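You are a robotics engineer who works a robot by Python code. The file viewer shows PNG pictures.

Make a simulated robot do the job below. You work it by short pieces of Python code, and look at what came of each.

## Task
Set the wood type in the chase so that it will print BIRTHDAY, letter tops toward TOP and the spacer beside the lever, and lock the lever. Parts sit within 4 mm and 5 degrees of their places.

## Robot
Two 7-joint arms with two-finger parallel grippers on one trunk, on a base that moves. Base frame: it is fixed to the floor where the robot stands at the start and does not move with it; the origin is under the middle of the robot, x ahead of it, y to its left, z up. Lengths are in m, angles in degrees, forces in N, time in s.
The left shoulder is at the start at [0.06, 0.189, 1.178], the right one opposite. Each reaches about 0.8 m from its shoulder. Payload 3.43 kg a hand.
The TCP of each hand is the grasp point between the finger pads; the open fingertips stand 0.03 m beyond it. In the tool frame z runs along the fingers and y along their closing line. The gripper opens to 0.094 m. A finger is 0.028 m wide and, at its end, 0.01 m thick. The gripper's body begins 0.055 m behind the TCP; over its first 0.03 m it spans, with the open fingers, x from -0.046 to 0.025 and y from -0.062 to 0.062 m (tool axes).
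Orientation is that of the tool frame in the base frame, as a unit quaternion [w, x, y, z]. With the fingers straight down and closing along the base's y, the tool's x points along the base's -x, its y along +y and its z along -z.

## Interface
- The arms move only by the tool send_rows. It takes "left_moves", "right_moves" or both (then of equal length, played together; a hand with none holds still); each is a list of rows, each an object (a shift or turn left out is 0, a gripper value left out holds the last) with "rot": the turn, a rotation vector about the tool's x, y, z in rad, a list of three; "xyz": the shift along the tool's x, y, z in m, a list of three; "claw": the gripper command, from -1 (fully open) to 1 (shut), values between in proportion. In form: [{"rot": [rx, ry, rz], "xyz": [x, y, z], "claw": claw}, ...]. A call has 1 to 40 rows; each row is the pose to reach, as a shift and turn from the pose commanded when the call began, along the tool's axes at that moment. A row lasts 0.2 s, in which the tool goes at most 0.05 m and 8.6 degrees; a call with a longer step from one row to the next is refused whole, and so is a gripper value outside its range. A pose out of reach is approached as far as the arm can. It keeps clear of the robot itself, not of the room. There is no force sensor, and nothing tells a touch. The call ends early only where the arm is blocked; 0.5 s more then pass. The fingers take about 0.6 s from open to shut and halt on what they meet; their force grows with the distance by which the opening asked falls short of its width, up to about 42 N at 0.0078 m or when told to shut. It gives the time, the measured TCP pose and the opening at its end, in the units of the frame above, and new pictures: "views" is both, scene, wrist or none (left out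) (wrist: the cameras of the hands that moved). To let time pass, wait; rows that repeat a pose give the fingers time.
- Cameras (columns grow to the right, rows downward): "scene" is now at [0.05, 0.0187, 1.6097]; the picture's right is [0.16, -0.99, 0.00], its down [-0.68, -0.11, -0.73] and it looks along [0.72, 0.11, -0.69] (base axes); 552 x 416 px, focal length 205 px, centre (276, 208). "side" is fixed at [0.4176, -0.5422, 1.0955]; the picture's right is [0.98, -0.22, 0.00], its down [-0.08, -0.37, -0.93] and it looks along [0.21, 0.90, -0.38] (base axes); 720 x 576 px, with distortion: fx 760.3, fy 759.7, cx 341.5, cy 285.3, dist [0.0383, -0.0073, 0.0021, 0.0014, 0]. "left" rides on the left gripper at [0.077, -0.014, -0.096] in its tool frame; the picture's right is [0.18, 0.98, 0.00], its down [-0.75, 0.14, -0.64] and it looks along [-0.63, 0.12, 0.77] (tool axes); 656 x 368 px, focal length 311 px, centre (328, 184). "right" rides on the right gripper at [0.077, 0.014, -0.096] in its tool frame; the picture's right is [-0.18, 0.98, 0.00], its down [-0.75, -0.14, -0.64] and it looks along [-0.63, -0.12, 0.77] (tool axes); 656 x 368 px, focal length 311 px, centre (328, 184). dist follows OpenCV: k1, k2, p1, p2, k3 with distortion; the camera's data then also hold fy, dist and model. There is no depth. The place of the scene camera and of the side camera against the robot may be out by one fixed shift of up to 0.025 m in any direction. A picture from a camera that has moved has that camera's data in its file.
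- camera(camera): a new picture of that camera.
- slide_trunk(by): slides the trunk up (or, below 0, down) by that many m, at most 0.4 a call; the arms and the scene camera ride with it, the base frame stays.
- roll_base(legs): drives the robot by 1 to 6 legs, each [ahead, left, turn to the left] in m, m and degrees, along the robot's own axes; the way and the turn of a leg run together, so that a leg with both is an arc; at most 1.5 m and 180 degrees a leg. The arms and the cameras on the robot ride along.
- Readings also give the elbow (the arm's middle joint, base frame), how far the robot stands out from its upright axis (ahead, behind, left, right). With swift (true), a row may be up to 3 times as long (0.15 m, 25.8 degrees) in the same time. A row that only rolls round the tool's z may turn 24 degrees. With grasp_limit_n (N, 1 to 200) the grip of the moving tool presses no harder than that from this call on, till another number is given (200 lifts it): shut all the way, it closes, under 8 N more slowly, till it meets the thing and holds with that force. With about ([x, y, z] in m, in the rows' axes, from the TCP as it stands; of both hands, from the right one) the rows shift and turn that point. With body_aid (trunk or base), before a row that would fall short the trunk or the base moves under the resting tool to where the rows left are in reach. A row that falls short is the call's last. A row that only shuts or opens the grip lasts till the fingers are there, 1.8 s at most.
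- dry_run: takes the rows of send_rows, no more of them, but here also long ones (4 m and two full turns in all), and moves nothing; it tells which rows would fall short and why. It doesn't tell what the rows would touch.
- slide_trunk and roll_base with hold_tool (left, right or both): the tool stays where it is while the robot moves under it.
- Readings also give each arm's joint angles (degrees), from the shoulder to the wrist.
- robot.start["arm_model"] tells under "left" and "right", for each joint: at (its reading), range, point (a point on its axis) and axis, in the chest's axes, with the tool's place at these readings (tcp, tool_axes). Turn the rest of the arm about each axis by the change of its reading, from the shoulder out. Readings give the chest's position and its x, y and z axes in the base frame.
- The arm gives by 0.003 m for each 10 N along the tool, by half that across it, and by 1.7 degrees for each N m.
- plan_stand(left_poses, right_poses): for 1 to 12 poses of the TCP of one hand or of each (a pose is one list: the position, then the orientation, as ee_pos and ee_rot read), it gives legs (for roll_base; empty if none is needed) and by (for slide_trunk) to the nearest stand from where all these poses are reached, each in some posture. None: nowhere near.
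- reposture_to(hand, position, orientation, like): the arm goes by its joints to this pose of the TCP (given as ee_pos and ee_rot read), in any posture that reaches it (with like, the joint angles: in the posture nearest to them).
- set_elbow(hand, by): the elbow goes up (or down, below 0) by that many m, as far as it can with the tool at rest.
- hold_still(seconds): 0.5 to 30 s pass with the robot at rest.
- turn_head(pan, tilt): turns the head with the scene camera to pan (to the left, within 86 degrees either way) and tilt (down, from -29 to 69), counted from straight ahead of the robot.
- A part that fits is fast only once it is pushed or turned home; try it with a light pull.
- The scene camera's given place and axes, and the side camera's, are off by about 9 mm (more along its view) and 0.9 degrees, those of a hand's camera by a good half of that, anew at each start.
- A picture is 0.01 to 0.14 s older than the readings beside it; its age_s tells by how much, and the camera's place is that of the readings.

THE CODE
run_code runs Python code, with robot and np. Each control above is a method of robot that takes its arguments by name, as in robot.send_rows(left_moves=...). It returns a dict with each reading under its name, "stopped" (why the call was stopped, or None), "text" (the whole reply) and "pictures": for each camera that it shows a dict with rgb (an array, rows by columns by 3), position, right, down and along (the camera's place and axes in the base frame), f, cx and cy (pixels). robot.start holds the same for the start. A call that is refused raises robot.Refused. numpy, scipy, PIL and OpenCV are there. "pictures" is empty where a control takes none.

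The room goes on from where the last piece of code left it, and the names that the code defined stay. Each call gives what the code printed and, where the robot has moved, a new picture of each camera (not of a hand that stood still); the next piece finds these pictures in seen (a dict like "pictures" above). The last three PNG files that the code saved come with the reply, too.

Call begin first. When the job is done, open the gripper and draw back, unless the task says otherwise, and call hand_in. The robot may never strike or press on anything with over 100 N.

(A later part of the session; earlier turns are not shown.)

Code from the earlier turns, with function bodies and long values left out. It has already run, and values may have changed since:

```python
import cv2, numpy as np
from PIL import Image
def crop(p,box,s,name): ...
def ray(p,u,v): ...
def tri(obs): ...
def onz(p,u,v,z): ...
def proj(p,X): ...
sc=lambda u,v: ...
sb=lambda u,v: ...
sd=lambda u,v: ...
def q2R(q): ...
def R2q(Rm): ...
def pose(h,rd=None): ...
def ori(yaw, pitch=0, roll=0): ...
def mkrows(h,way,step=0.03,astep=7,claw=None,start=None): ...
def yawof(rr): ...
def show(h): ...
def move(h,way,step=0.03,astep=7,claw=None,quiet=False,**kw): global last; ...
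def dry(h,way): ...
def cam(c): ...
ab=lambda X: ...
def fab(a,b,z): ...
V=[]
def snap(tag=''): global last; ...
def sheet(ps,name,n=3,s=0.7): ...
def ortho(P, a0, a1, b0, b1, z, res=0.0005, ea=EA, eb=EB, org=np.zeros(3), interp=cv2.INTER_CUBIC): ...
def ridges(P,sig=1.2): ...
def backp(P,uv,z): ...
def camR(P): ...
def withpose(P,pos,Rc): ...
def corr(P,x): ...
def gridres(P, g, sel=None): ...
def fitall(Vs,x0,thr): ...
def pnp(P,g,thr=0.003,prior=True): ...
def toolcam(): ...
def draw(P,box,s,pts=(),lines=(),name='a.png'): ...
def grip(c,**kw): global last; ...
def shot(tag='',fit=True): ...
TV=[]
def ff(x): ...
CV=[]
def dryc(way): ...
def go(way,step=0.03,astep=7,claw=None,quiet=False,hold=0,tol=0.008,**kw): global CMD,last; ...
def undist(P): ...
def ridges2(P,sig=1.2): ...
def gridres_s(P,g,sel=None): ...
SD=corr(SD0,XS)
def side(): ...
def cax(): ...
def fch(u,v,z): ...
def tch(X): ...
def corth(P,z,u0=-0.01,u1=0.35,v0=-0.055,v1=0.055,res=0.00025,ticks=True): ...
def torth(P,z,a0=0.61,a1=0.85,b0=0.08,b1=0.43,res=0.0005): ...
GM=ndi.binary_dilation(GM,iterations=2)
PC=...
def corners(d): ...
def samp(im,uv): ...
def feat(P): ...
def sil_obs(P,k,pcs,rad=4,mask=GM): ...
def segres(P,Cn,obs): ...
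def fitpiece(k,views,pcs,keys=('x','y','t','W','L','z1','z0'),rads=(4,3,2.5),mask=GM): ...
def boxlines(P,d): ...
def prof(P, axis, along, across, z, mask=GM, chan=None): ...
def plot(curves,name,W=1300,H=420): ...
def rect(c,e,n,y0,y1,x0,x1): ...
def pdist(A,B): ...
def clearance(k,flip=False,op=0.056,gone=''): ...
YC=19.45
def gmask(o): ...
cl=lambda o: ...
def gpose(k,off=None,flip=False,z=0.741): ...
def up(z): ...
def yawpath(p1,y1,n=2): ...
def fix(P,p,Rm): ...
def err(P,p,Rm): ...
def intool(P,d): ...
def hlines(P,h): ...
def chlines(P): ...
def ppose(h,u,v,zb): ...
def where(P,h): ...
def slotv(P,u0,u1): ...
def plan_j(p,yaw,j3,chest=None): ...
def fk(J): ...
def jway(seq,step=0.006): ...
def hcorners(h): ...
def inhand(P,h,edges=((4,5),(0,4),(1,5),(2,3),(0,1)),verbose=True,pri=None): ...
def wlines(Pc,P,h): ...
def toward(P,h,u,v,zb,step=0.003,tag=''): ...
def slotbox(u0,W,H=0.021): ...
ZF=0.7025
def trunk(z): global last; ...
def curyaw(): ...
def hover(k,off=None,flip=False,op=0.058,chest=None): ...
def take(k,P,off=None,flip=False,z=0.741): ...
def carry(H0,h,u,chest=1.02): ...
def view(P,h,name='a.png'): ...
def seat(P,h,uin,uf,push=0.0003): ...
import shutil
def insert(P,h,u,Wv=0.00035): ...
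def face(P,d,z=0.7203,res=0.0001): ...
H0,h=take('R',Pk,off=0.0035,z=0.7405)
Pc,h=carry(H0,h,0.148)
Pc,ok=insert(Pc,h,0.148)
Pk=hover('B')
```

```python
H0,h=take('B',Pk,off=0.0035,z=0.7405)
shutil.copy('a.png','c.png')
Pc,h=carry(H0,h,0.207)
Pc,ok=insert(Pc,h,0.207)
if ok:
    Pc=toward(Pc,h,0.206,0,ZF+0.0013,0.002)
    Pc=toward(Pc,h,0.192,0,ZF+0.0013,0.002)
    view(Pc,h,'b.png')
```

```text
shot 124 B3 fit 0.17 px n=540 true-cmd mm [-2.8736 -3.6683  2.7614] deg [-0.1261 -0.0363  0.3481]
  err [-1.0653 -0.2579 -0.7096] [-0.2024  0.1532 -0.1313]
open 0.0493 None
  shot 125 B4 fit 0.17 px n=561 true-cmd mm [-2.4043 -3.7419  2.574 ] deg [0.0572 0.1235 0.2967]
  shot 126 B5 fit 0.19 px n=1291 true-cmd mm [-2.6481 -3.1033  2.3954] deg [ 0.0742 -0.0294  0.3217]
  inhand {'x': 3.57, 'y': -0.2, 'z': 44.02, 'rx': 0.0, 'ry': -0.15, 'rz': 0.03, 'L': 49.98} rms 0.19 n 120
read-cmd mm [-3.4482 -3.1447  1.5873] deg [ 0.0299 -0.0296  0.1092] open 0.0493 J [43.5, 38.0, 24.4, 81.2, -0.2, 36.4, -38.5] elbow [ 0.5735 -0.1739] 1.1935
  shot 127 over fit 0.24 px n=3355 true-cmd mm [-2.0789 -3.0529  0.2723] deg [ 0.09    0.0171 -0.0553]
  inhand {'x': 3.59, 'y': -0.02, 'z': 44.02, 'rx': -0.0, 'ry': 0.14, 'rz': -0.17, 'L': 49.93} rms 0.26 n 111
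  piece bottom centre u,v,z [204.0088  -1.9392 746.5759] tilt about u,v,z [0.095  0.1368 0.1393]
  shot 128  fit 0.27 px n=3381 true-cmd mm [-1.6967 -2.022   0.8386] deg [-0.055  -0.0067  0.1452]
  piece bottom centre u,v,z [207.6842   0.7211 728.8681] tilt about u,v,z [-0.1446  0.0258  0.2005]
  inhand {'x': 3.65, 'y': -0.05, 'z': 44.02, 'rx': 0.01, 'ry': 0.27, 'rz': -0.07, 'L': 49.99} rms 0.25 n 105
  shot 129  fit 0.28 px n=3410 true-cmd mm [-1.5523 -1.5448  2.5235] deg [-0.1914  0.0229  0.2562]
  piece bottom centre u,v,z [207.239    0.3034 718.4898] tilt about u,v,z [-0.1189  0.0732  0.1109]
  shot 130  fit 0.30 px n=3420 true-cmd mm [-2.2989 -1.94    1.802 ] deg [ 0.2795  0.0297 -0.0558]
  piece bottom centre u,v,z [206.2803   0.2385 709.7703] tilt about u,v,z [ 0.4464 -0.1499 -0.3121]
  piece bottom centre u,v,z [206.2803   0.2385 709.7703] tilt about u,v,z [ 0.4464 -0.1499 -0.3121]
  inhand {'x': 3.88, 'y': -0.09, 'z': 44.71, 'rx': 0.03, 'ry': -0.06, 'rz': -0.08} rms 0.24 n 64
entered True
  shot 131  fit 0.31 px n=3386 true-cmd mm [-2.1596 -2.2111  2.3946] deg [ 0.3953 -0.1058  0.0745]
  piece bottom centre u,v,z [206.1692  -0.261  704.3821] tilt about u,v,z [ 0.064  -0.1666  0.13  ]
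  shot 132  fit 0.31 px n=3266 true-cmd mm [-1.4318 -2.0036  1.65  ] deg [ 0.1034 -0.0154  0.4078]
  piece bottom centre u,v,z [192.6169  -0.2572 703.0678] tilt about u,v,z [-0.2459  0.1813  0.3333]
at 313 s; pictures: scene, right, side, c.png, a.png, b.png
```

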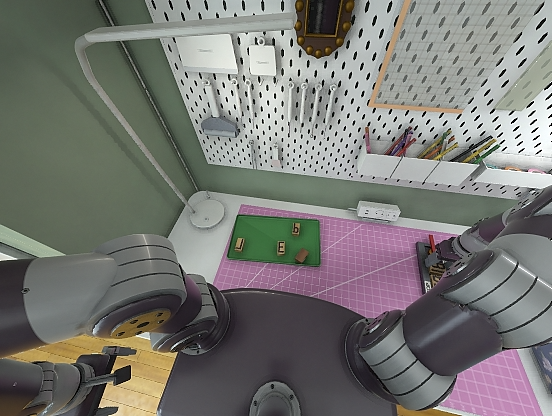

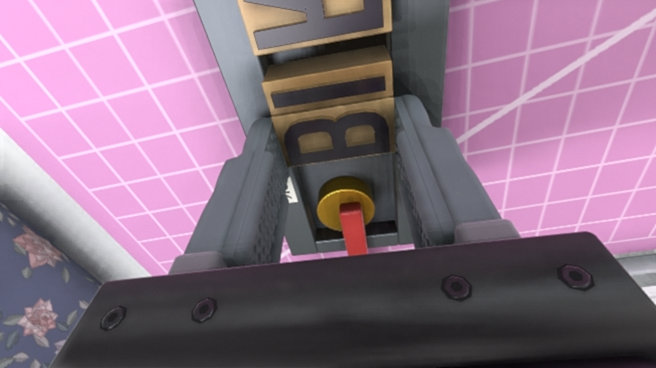

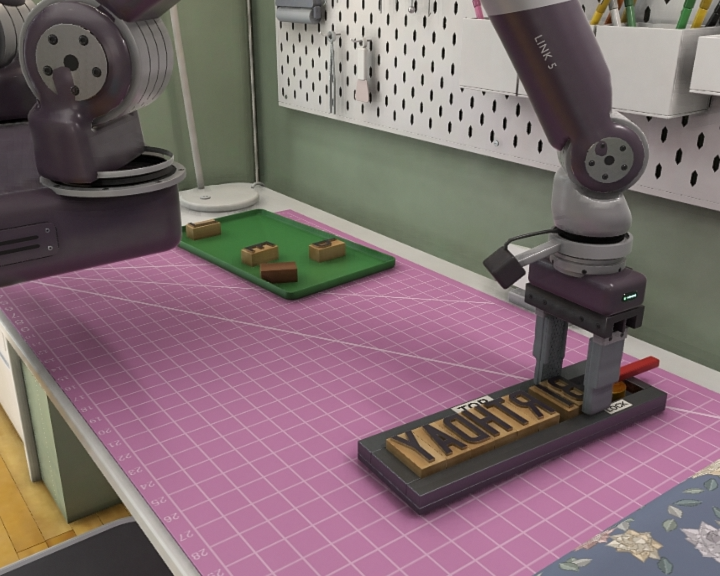

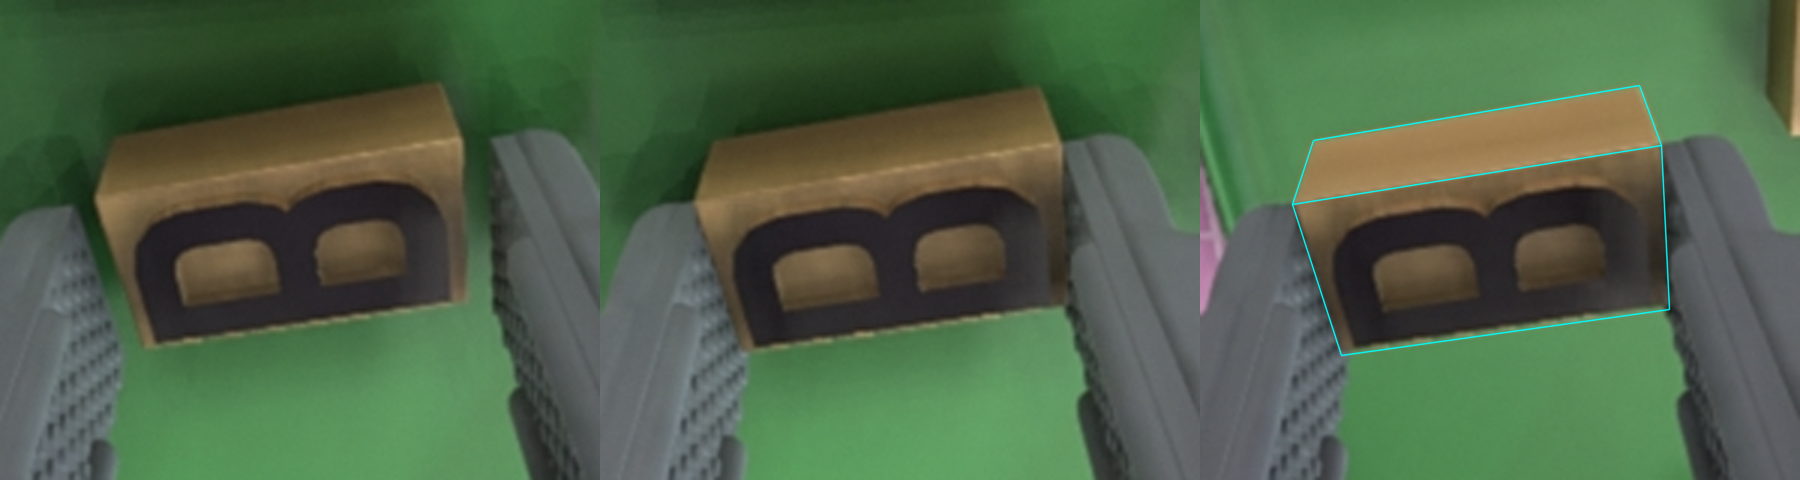

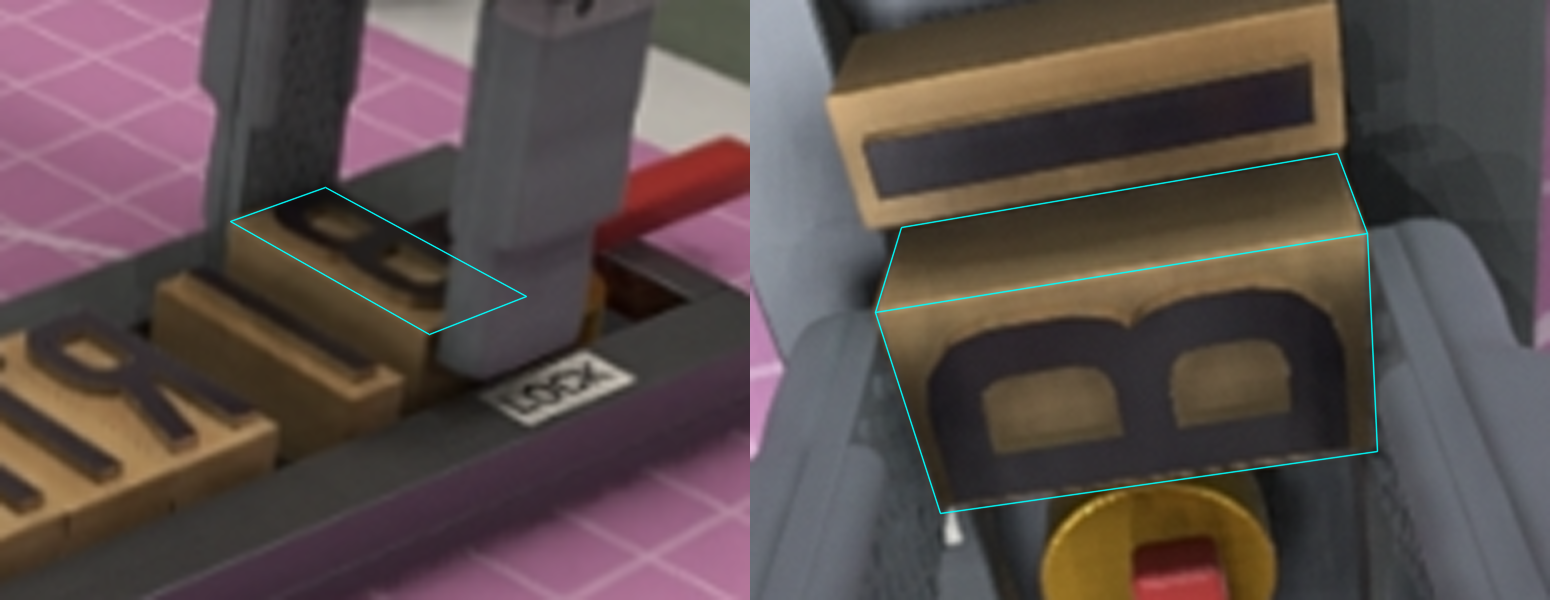

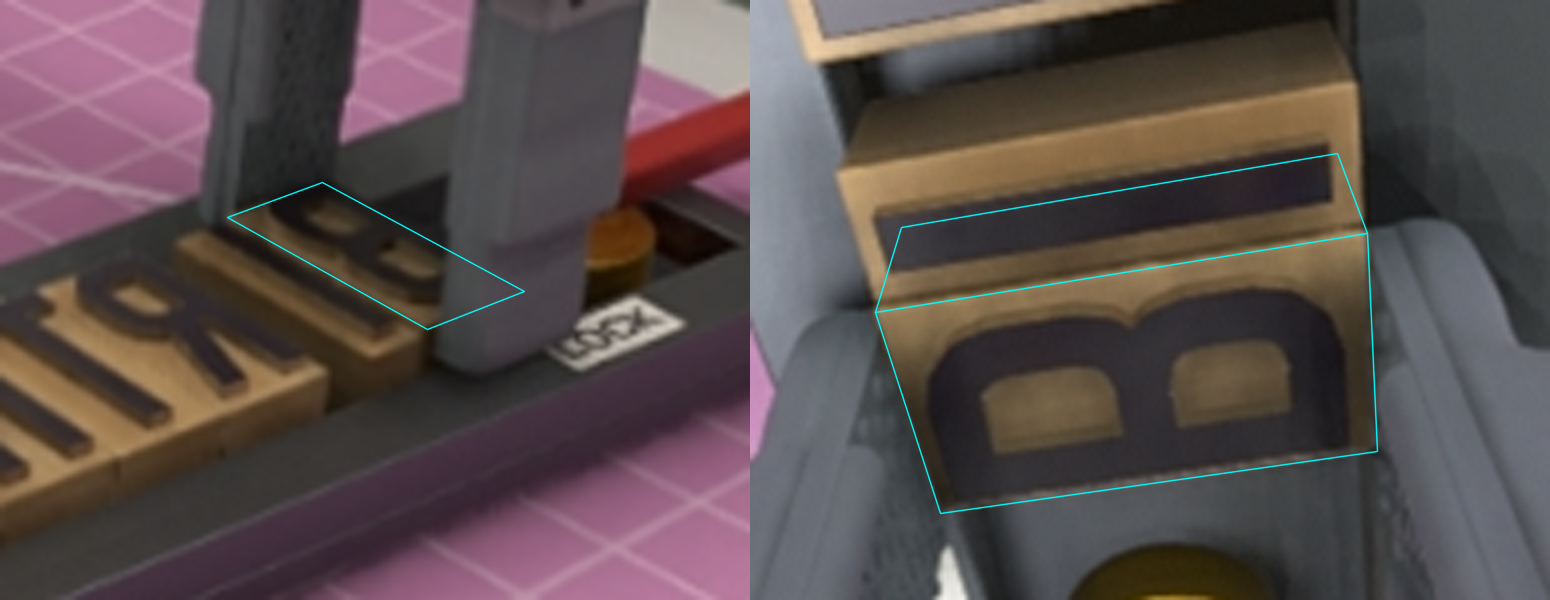

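```python
Q=seat(Pc,h,0.186,0.1826,push=0.0005)
go([(fch(0.225,0,0.785),ori(YC,8))],quiet=True);G1=shot('gap')
go([(fch(0.215,0,0.785),ori(YC-80))],quiet=True);G2=shot('gap2')
ims=[corth(P,z,0.15,0.27,-0.03,0.03,0.0002) for z in (0.7232,0.716) for P in (G1,G2)]
Image.fromarray(np.vstack([np.hstack(ims[i:i+2]) for i in(0,2)])).save('a.png')
```

```text
shot 133  fit 0.30 px n=3261 true-cmd mm [-1.2615 -1.6617  0.9601] deg [-0.1107  0.1042  0.2065]
  piece bottom centre u,v,z [186.133    0.1539 703.1223] tilt about u,v,z [-0.1626  0.1837 -0.2013]
  shot 134  fit 0.30 px n=3164 true-cmd mm [-0.9877 -1.5417  1.5095] deg [-0.0538 -0.2308  0.0404]
  piece bottom centre u,v,z [182.6555  -0.012  703.8289] tilt about u,v,z [-0.0575 -0.335  -0.1658]
open 0.0601 None
  shot 135 set fit 0.26 px n=3341 true-cmd mm [-2.9957 -2.143   0.6153] deg [ 0.3829 -0.0949  0.01  ]
  shot 136 gap fit 0.25 px n=3251 true-cmd mm [-3.1891 -0.7868  0.7601] deg [-0.0804  0.04    0.0723]
  shot 137 gap2 fit 0.28 px n=2284 true-cmd mm [-1.8915 -2.1179  1.352 ] deg [-0.1135  0.0991  0.6464]
at 321 s; pictures: scene, right, side, b.png, a.png
```

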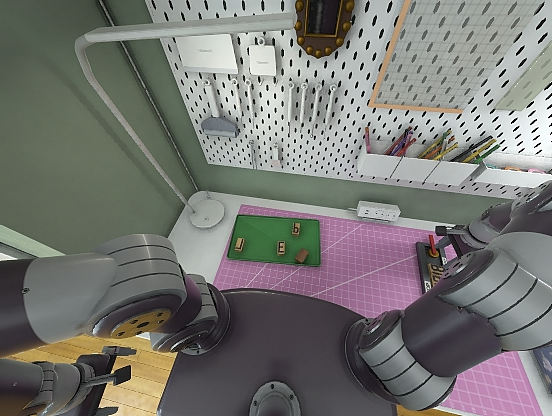

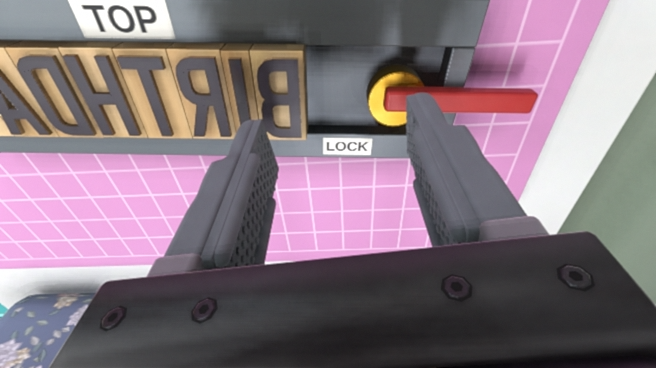

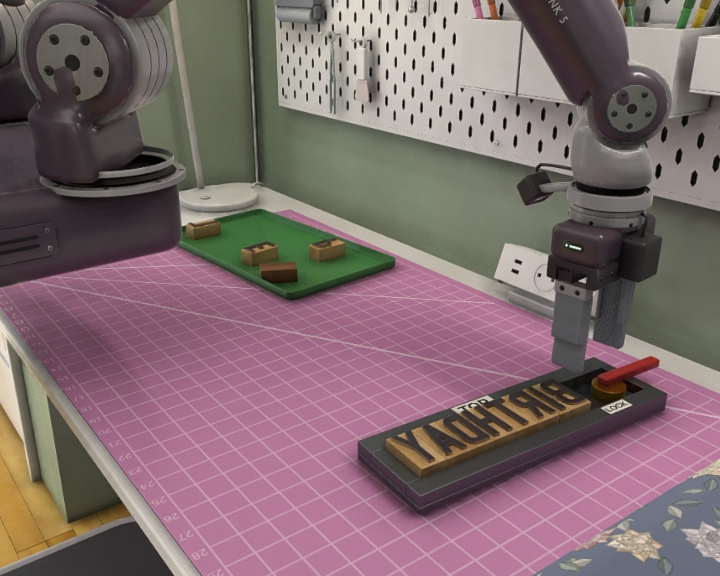

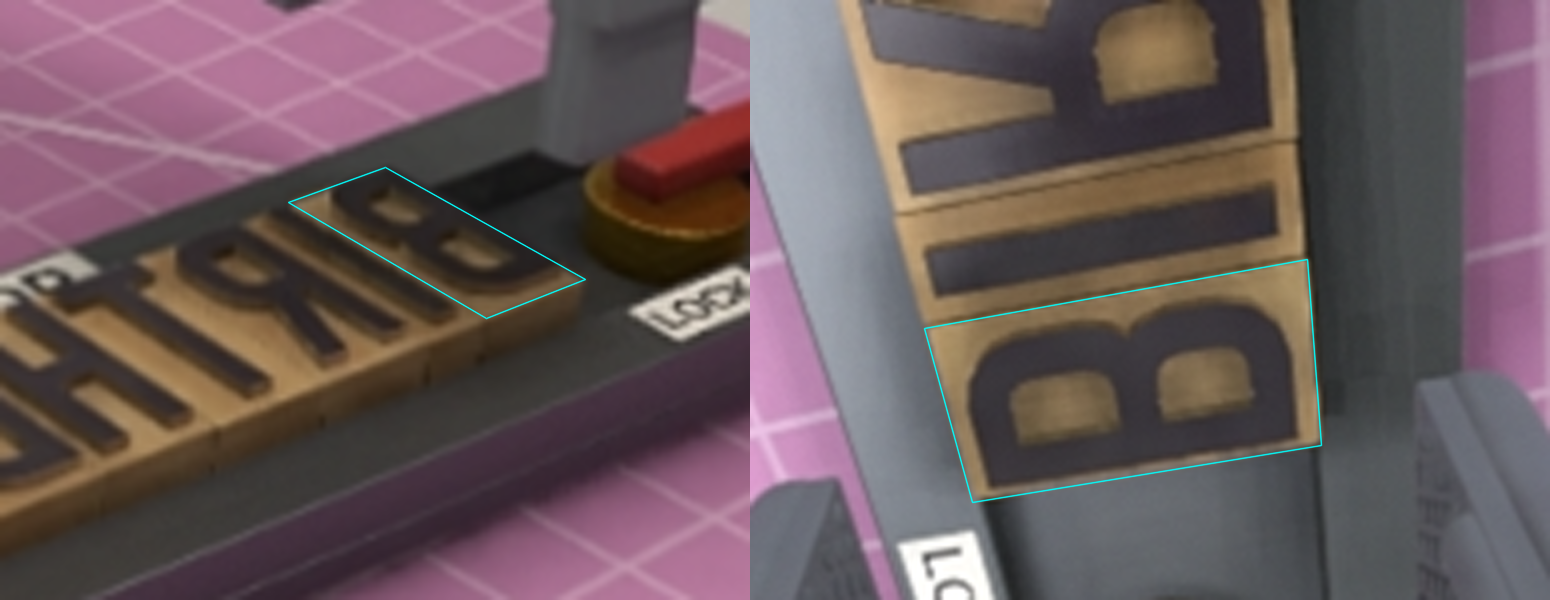

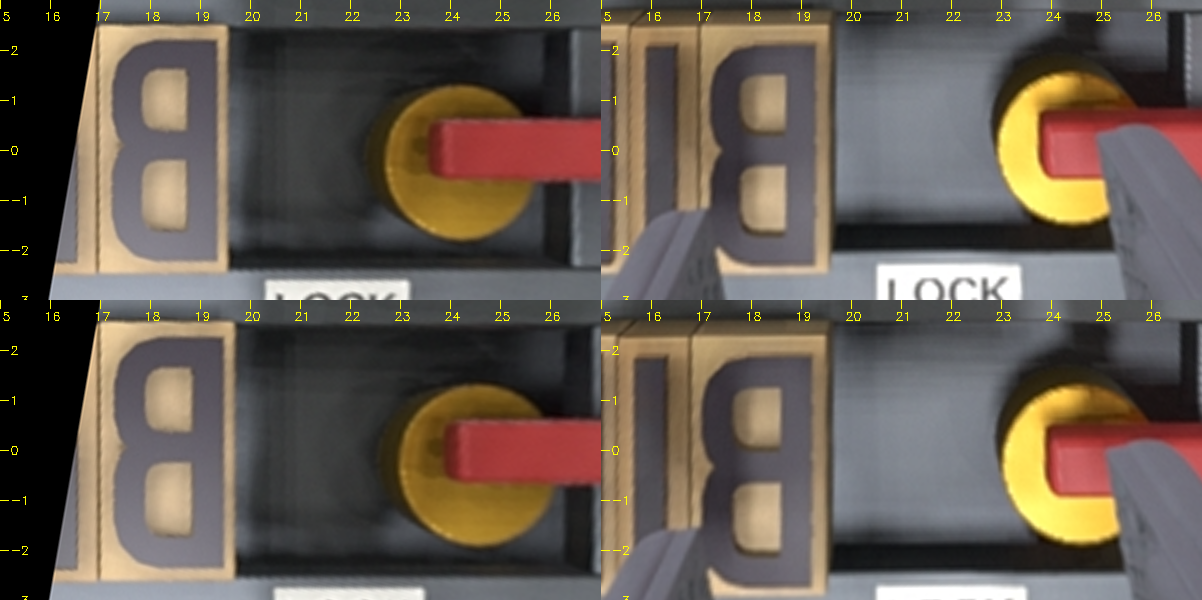

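```python
go([(fch(0.19,0.02,0.81),ori(YC))],quiet=True)
fitpiece('S',TV,PC,keys=('x','y','t'),rads=(6,4,2.5))
Pk=hover('S',off=0.0,flip=True,op=0.060)
tmp={q:dict(d) for q,d in PC.items()};fitpiece('S',TV+V[-2:],tmp,mask=GM|gmask(0.06))
```

```text
S ab [0.666  0.1635] t -2.8 W 30.0 L 50.0 z1 717.3 z0 698.7 rms 0.22 n 421
read-cmd mm [-3.19   -2.1838  1.6   ] deg [0.     0.     0.2142] open 0.0601 J [-30.5, 16.8, 37.7, 107.0, 0.2, 18.4, -32.8] elbow [0.5619 0.1013] 1.244
  shot 138 Sh fit 0.21 px n=2933 true-cmd mm [-1.3168 -3.0875  1.5314] deg [ 0.1073 -0.0819  0.18  ]
S ab [0.666  0.1634] t -2.8 W 30.0 L 50.0 z1 717.3 z0 698.7 rms 0.25 n 542
  shot 139 S2 fit 0.24 px n=2465 true-cmd mm [-1.7    -2.946   2.0796] deg [-0.0116 -0.0694 -0.099 ]
  err [-0.1224  0.3897 -0.5482] [-0.0067  0.1192  0.279 ]
S ab [0.6659 0.1633] t -2.9 W 30.0 L 50.0 z1 717.3 z0 698.7 rms 0.33 n 149
  in tool (array([ 0.1818, -0.3808, 58.8605]), np.float64(-0.18204735499098643)) (array([-0.0019, -0.3969, 58.8601]), np.float64(-0.27900494678463755))
S ab [0.666  0.1634] t -2.9 W 30.0 L 49.8 z1 717.1 z0 698.4 rms 0.23 n 693
at 329 s; pictures: scene, right, side, a.png
```

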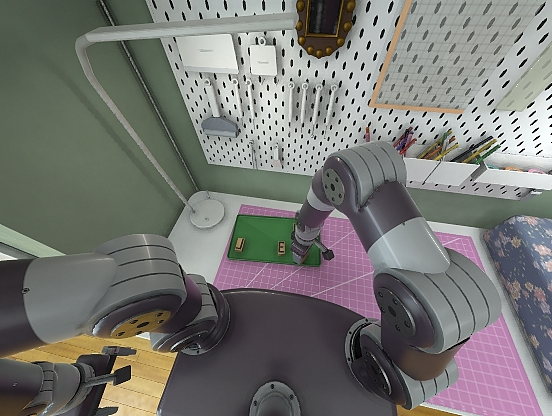

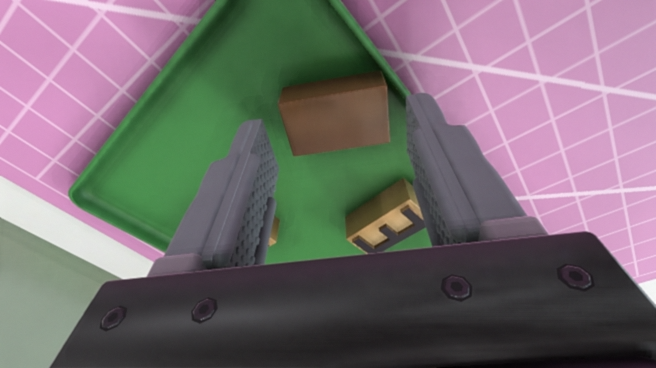

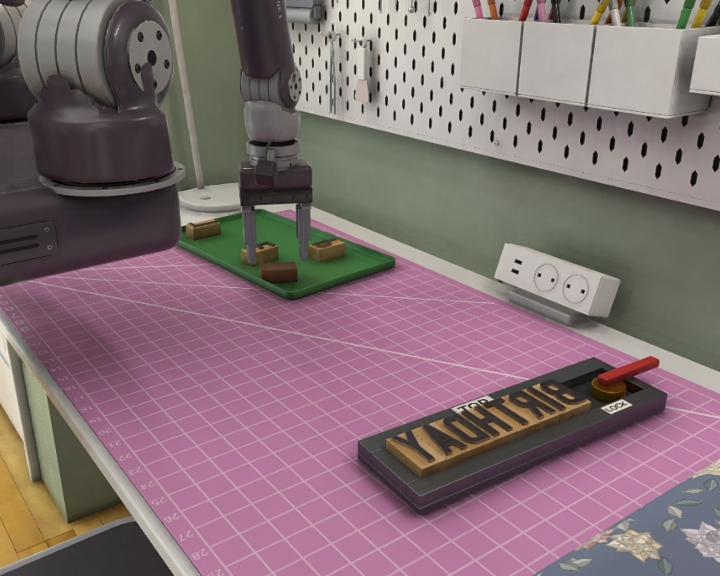

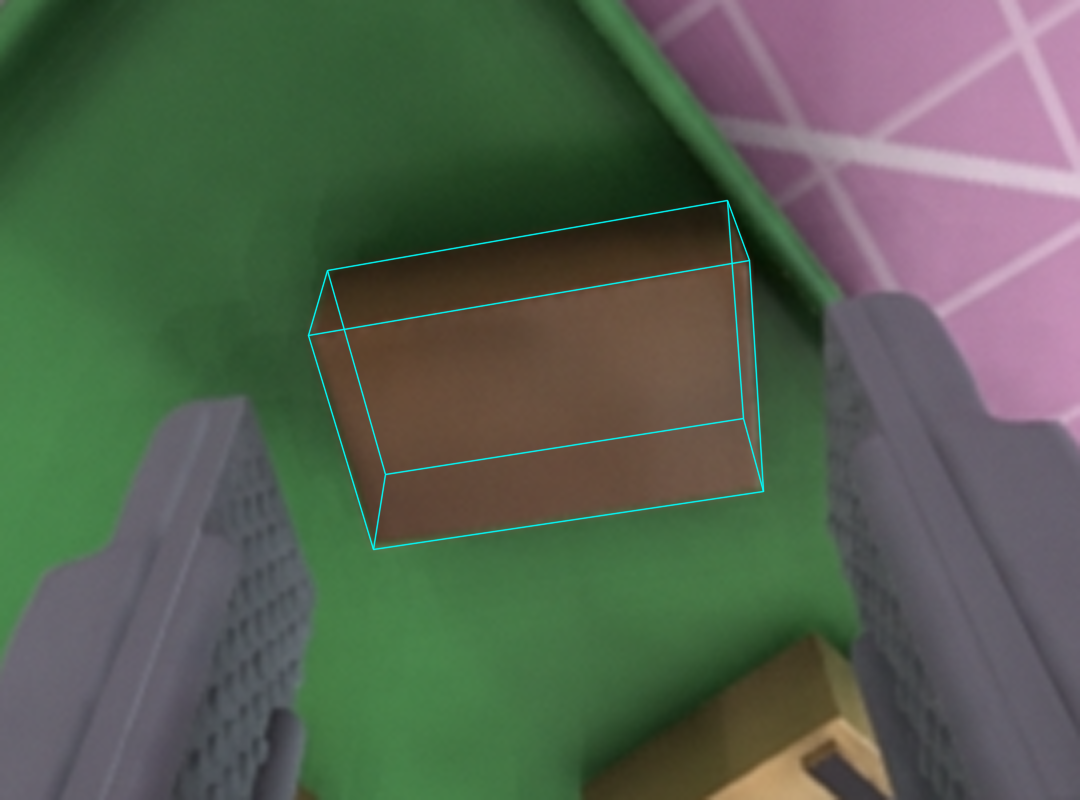

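```python
H0,h=take('S',Pk,off=0.0012,flip=True,z=0.7402)
shutil.copy('a.png','c.png')
H0['H']=0.0195
Pc,h=carry(H0,h,0.2130)
where(Pc,h);view(Pc,h)
```

```text
shot 140 S3 fit 0.26 px n=2229 true-cmd mm [-1.787  -2.7549  2.2834] deg [-0.1722 -0.09    0.1163]
  err [-0.1865  0.0964 -0.2038] [ 0.0283  0.1595 -0.2152]
open 0.0496 None
  shot 141 S4 fit 0.26 px n=2277 true-cmd mm [-1.8058 -2.9689  2.28  ] deg [0.0076 0.0591 0.1081]
  shot 142 S5 fit 0.21 px n=3035 true-cmd mm [-1.9205 -3.1253  1.1199] deg [ 0.2107 -0.1134  0.0913]
  inhand {'x': 1.29, 'y': -0.15, 'z': 43.46, 'rx': -0.03, 'ry': 0.03, 'rz': 0.43, 'L': 49.89} rms 0.37 n 101
read-cmd mm [-2.2288 -0.3221 -0.6561] deg [ 0.1282  0.0555 -0.0721] open 0.0496 J [43.1, 38.1, 25.5, 79.5, 0.1, 36.9, -38.6] elbow [ 0.5774 -0.1755] 1.1895
  shot 143 over fit 0.25 px n=3350 true-cmd mm [-1.353  -1.9207  0.1302] deg [ 0.0848 -0.0272 -0.2059]
  inhand {'x': 1.27, 'y': -0.02, 'z': 43.45, 'rx': -0.02, 'ry': 0.2, 'rz': 0.02, 'L': 49.79} rms 0.49 n 93
  piece bottom centre u,v,z [211.1353  -1.1667 746.4382] tilt about u,v,z [ 0.0601 -0.0825  0.2055]
  shot 144  fit 0.27 px n=3412 true-cmd mm [-2.1031 -1.8446  2.2195] deg [ 0.1832 -0.0122 -0.0068]
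  piece bottom centre u,v,z [212.3325   0.3911 730.3889] tilt about u,v,z [ 0.0976 -0.0189  0.1992]
  inhand {'x': 1.34, 'y': 0.04, 'z': 43.44, 'rx': -0.01, 'ry': 0.1, 'rz': 0.21, 'L': 49.75} rms 0.46 n 91
  piece bottom centre u,v,z [212.2703   0.4452 730.3961] tilt about u,v,z [ 0.0949 -0.0188  0.0134]
at 340 s; pictures: scene, right, side, c.png, a.png
```

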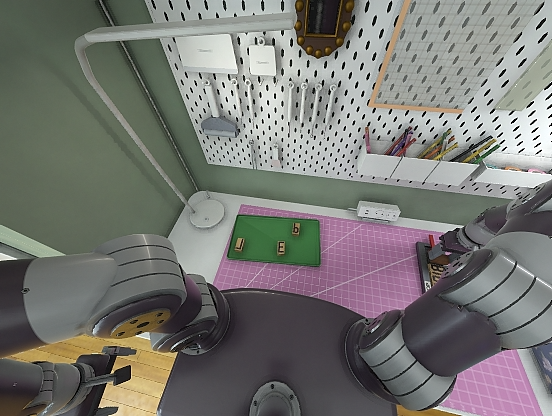

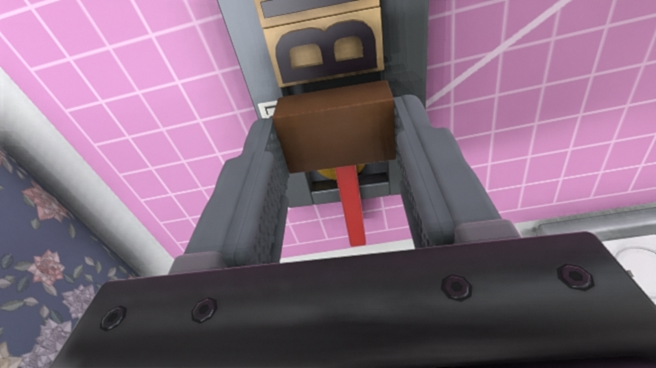

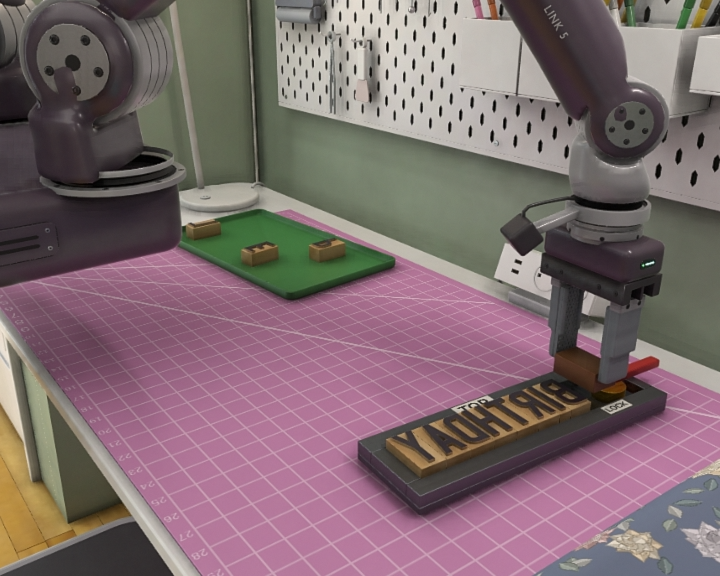

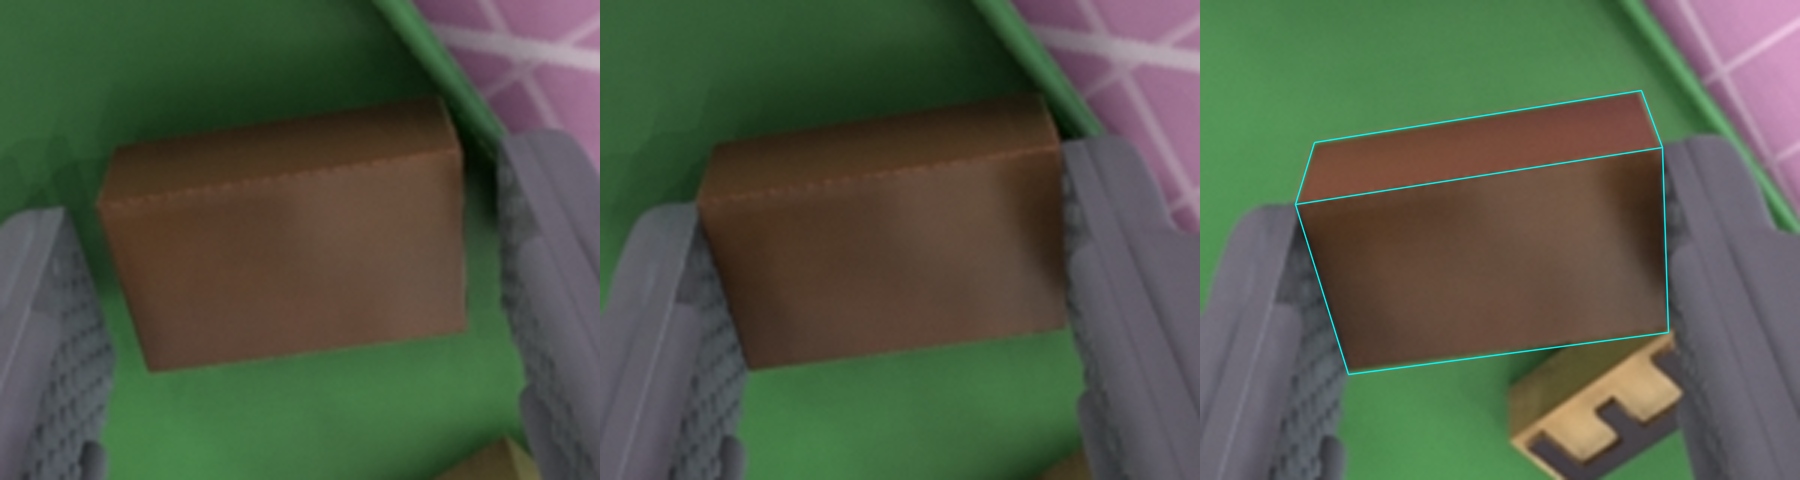

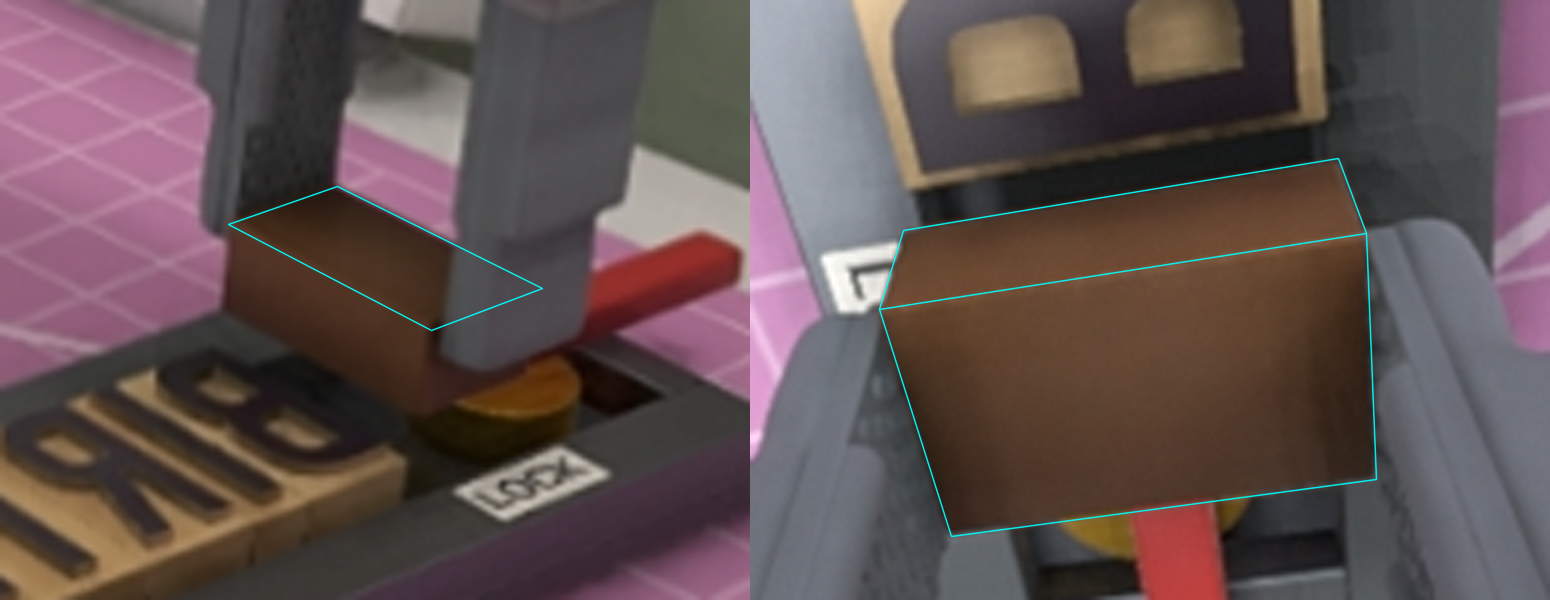

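```python
Pc=toward(Pc,h,0.2132,0,0.7265,0.002)
Pc=toward(Pc,h,0.2130,0,0.7205,0.002);c,a=where(Pc,h);view(Pc,h,'c.png')
if c[2]<0.7222:
    Pc,ok=insert(Pc,h,0.2126)
```

```text
shot 145  fit 0.27 px n=3434 true-cmd mm [-2.2039 -1.8736  1.1325] deg [ 0.2696 -0.0321  0.0003]
  piece bottom centre u,v,z [213.1314   0.0628 725.412 ] tilt about u,v,z [ 0.0748 -0.0476  0.007 ]
  shot 146  fit 0.28 px n=3396 true-cmd mm [-2.2616 -2.2708  1.5947] deg [ 0.3608 -0.0586  0.0009]
  piece bottom centre u,v,z [212.8552  -0.2968 720.961 ] tilt about u,v,z [ 0.0772 -0.0553  0.0005]
  piece bottom centre u,v,z [212.8552  -0.2968 720.961 ] tilt about u,v,z [ 0.0772 -0.0553  0.0005]
  shot 147  fit 0.28 px n=3417 true-cmd mm [-1.7986 -1.6331  1.412 ] deg [ 0.4312 -0.0792  0.0187]
  piece bottom centre u,v,z [213.2814   0.4918 716.6163] tilt about u,v,z [ 0.0595 -0.0429  0.0178]
  shot 148  fit 0.28 px n=3377 true-cmd mm [-1.9533 -1.2578  1.513 ] deg [ 0.5013 -0.1048  0.0359]
  piece bottom centre u,v,z [212.6152   0.4486 716.4   ] tilt about u,v,z [ 0.0576 -0.0475  0.0172]
  shot 149  fit 0.29 px n=3392 true-cmd mm [-2.327  -0.9801  1.197 ] deg [ 0.1224 -0.0354 -0.0295]
  piece bottom centre u,v,z [212.1945   0.1347 715.9893] tilt about u,v,z [-0.3341  0.1918 -0.0655]
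  shot 150  fit 0.29 px n=3407 true-cmd mm [-2.2315 -1.2694  1.1963] deg [0.2882 0.0231 0.0116]
  piece bottom centre u,v,z [212.5938  -0.1723 710.4996] tilt about u,v,z [ 0.1758 -0.0002  0.0413]
  piece bottom centre u,v,z [212.5938  -0.1723 710.4996] tilt about u,v,z [ 0.1758 -0.0002  0.0413]
  inhand {'x': 1.51, 'y': -0.23, 'z': 43.47, 'rx': 0.42, 'ry': 0.03, 'rz': 0.48} rms 0.34 n 69
entered True
at 344 s; pictures: scene, right, side, c.png, a.png
```

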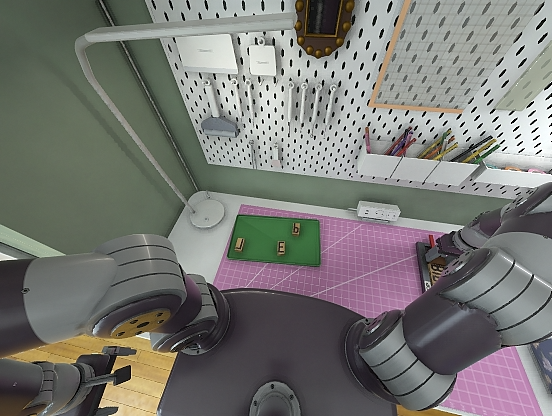

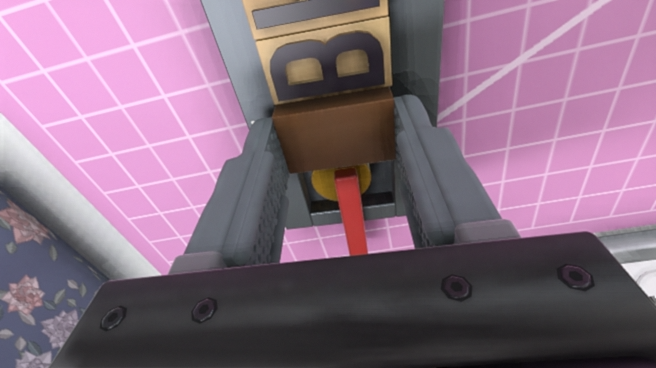

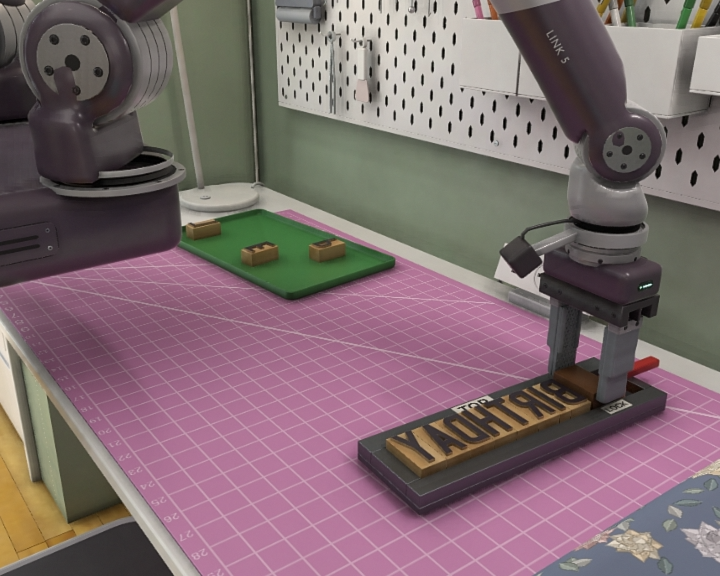

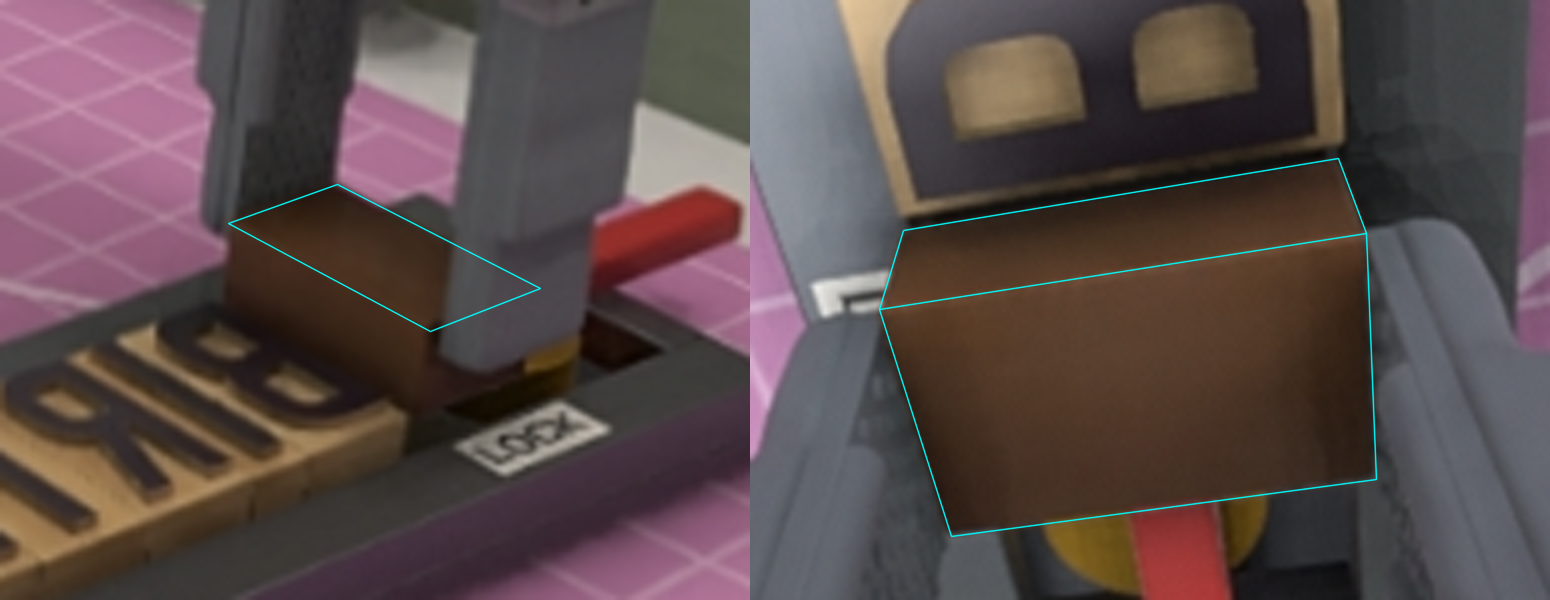

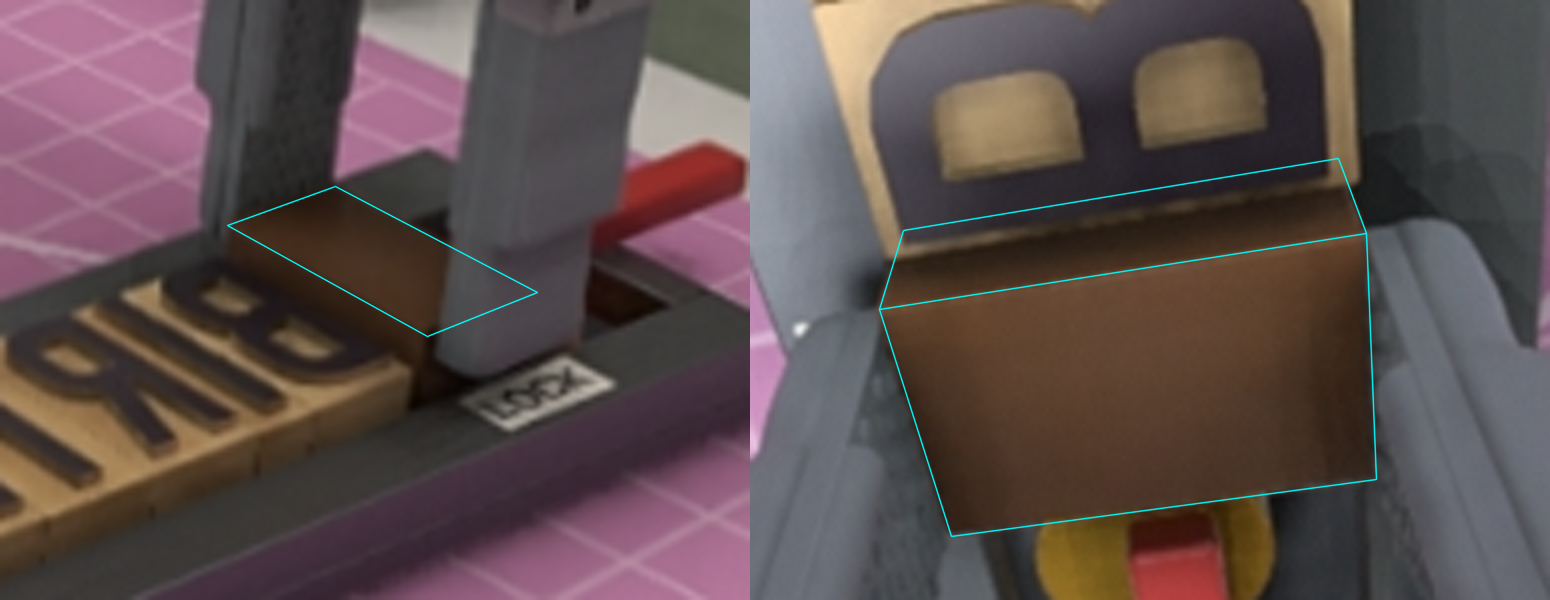

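```python
Q=seat(Pc,h,0.2125,0.2108,push=0.0002)
go([(fch(0.255,0,0.785),ori(YC))],quiet=True);L1=shot('lever')
go([(fch(0.255,0.0,0.785),ori(YC-80))],quiet=True);L2=shot('lever2')
go([(fch(0.20,0.05,0.80),ori(YC-30))],quiet=True)
Sd=side();Sc=cam('scene')
ims=[corth(P,0.726,0.19,0.33,-0.035,0.035,0.0002) for P in (L1,L2,G2,CV[12],CV[3],SD)]
Image.fromarray(np.vstack([np.hstack(ims[i:i+2]) for i in(0,2,4)])).save('a.png')
a=draw(Sc,(340,110,552,260),5,name=None);Image.fromarray(a).save('c.png')
```

```text
shot 151  fit 0.30 px n=3313 true-cmd mm [-1.9529 -1.1684  2.1212] deg [ 0.0763 -0.2088  0.0478]
  piece bottom centre u,v,z [212.9087  -0.2083 704.722 ] tilt about u,v,z [-0.277  -0.1482  0.0357]
  shot 152  fit 0.31 px n=3286 true-cmd mm [-1.7859 -1.1375  1.2322] deg [0.0456 0.1879 0.0998]
  piece bottom centre u,v,z [210.4764   0.0502 702.4211] tilt about u,v,z [0.1029 0.3843 0.0522]
open 0.0602 None
  shot 153 set fit 0.24 px n=3176 true-cmd mm [-2.1009 -1.7041  1.9618] deg [ 0.0451 -0.2317  0.0947]
  shot 154 lever fit 0.27 px n=2929 true-cmd mm [-2.0123 -1.1551  0.6581] deg [-0.0741  0.3869  0.213 ]
  shot 155 lever2 fit 0.23 px n=2002 true-cmd mm [-1.6469 -2.2168  1.401 ] deg [0.061  0.0828 0.2139]
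at 354 s; pictures: scene, right, side, b.png, a.png, c.png
```

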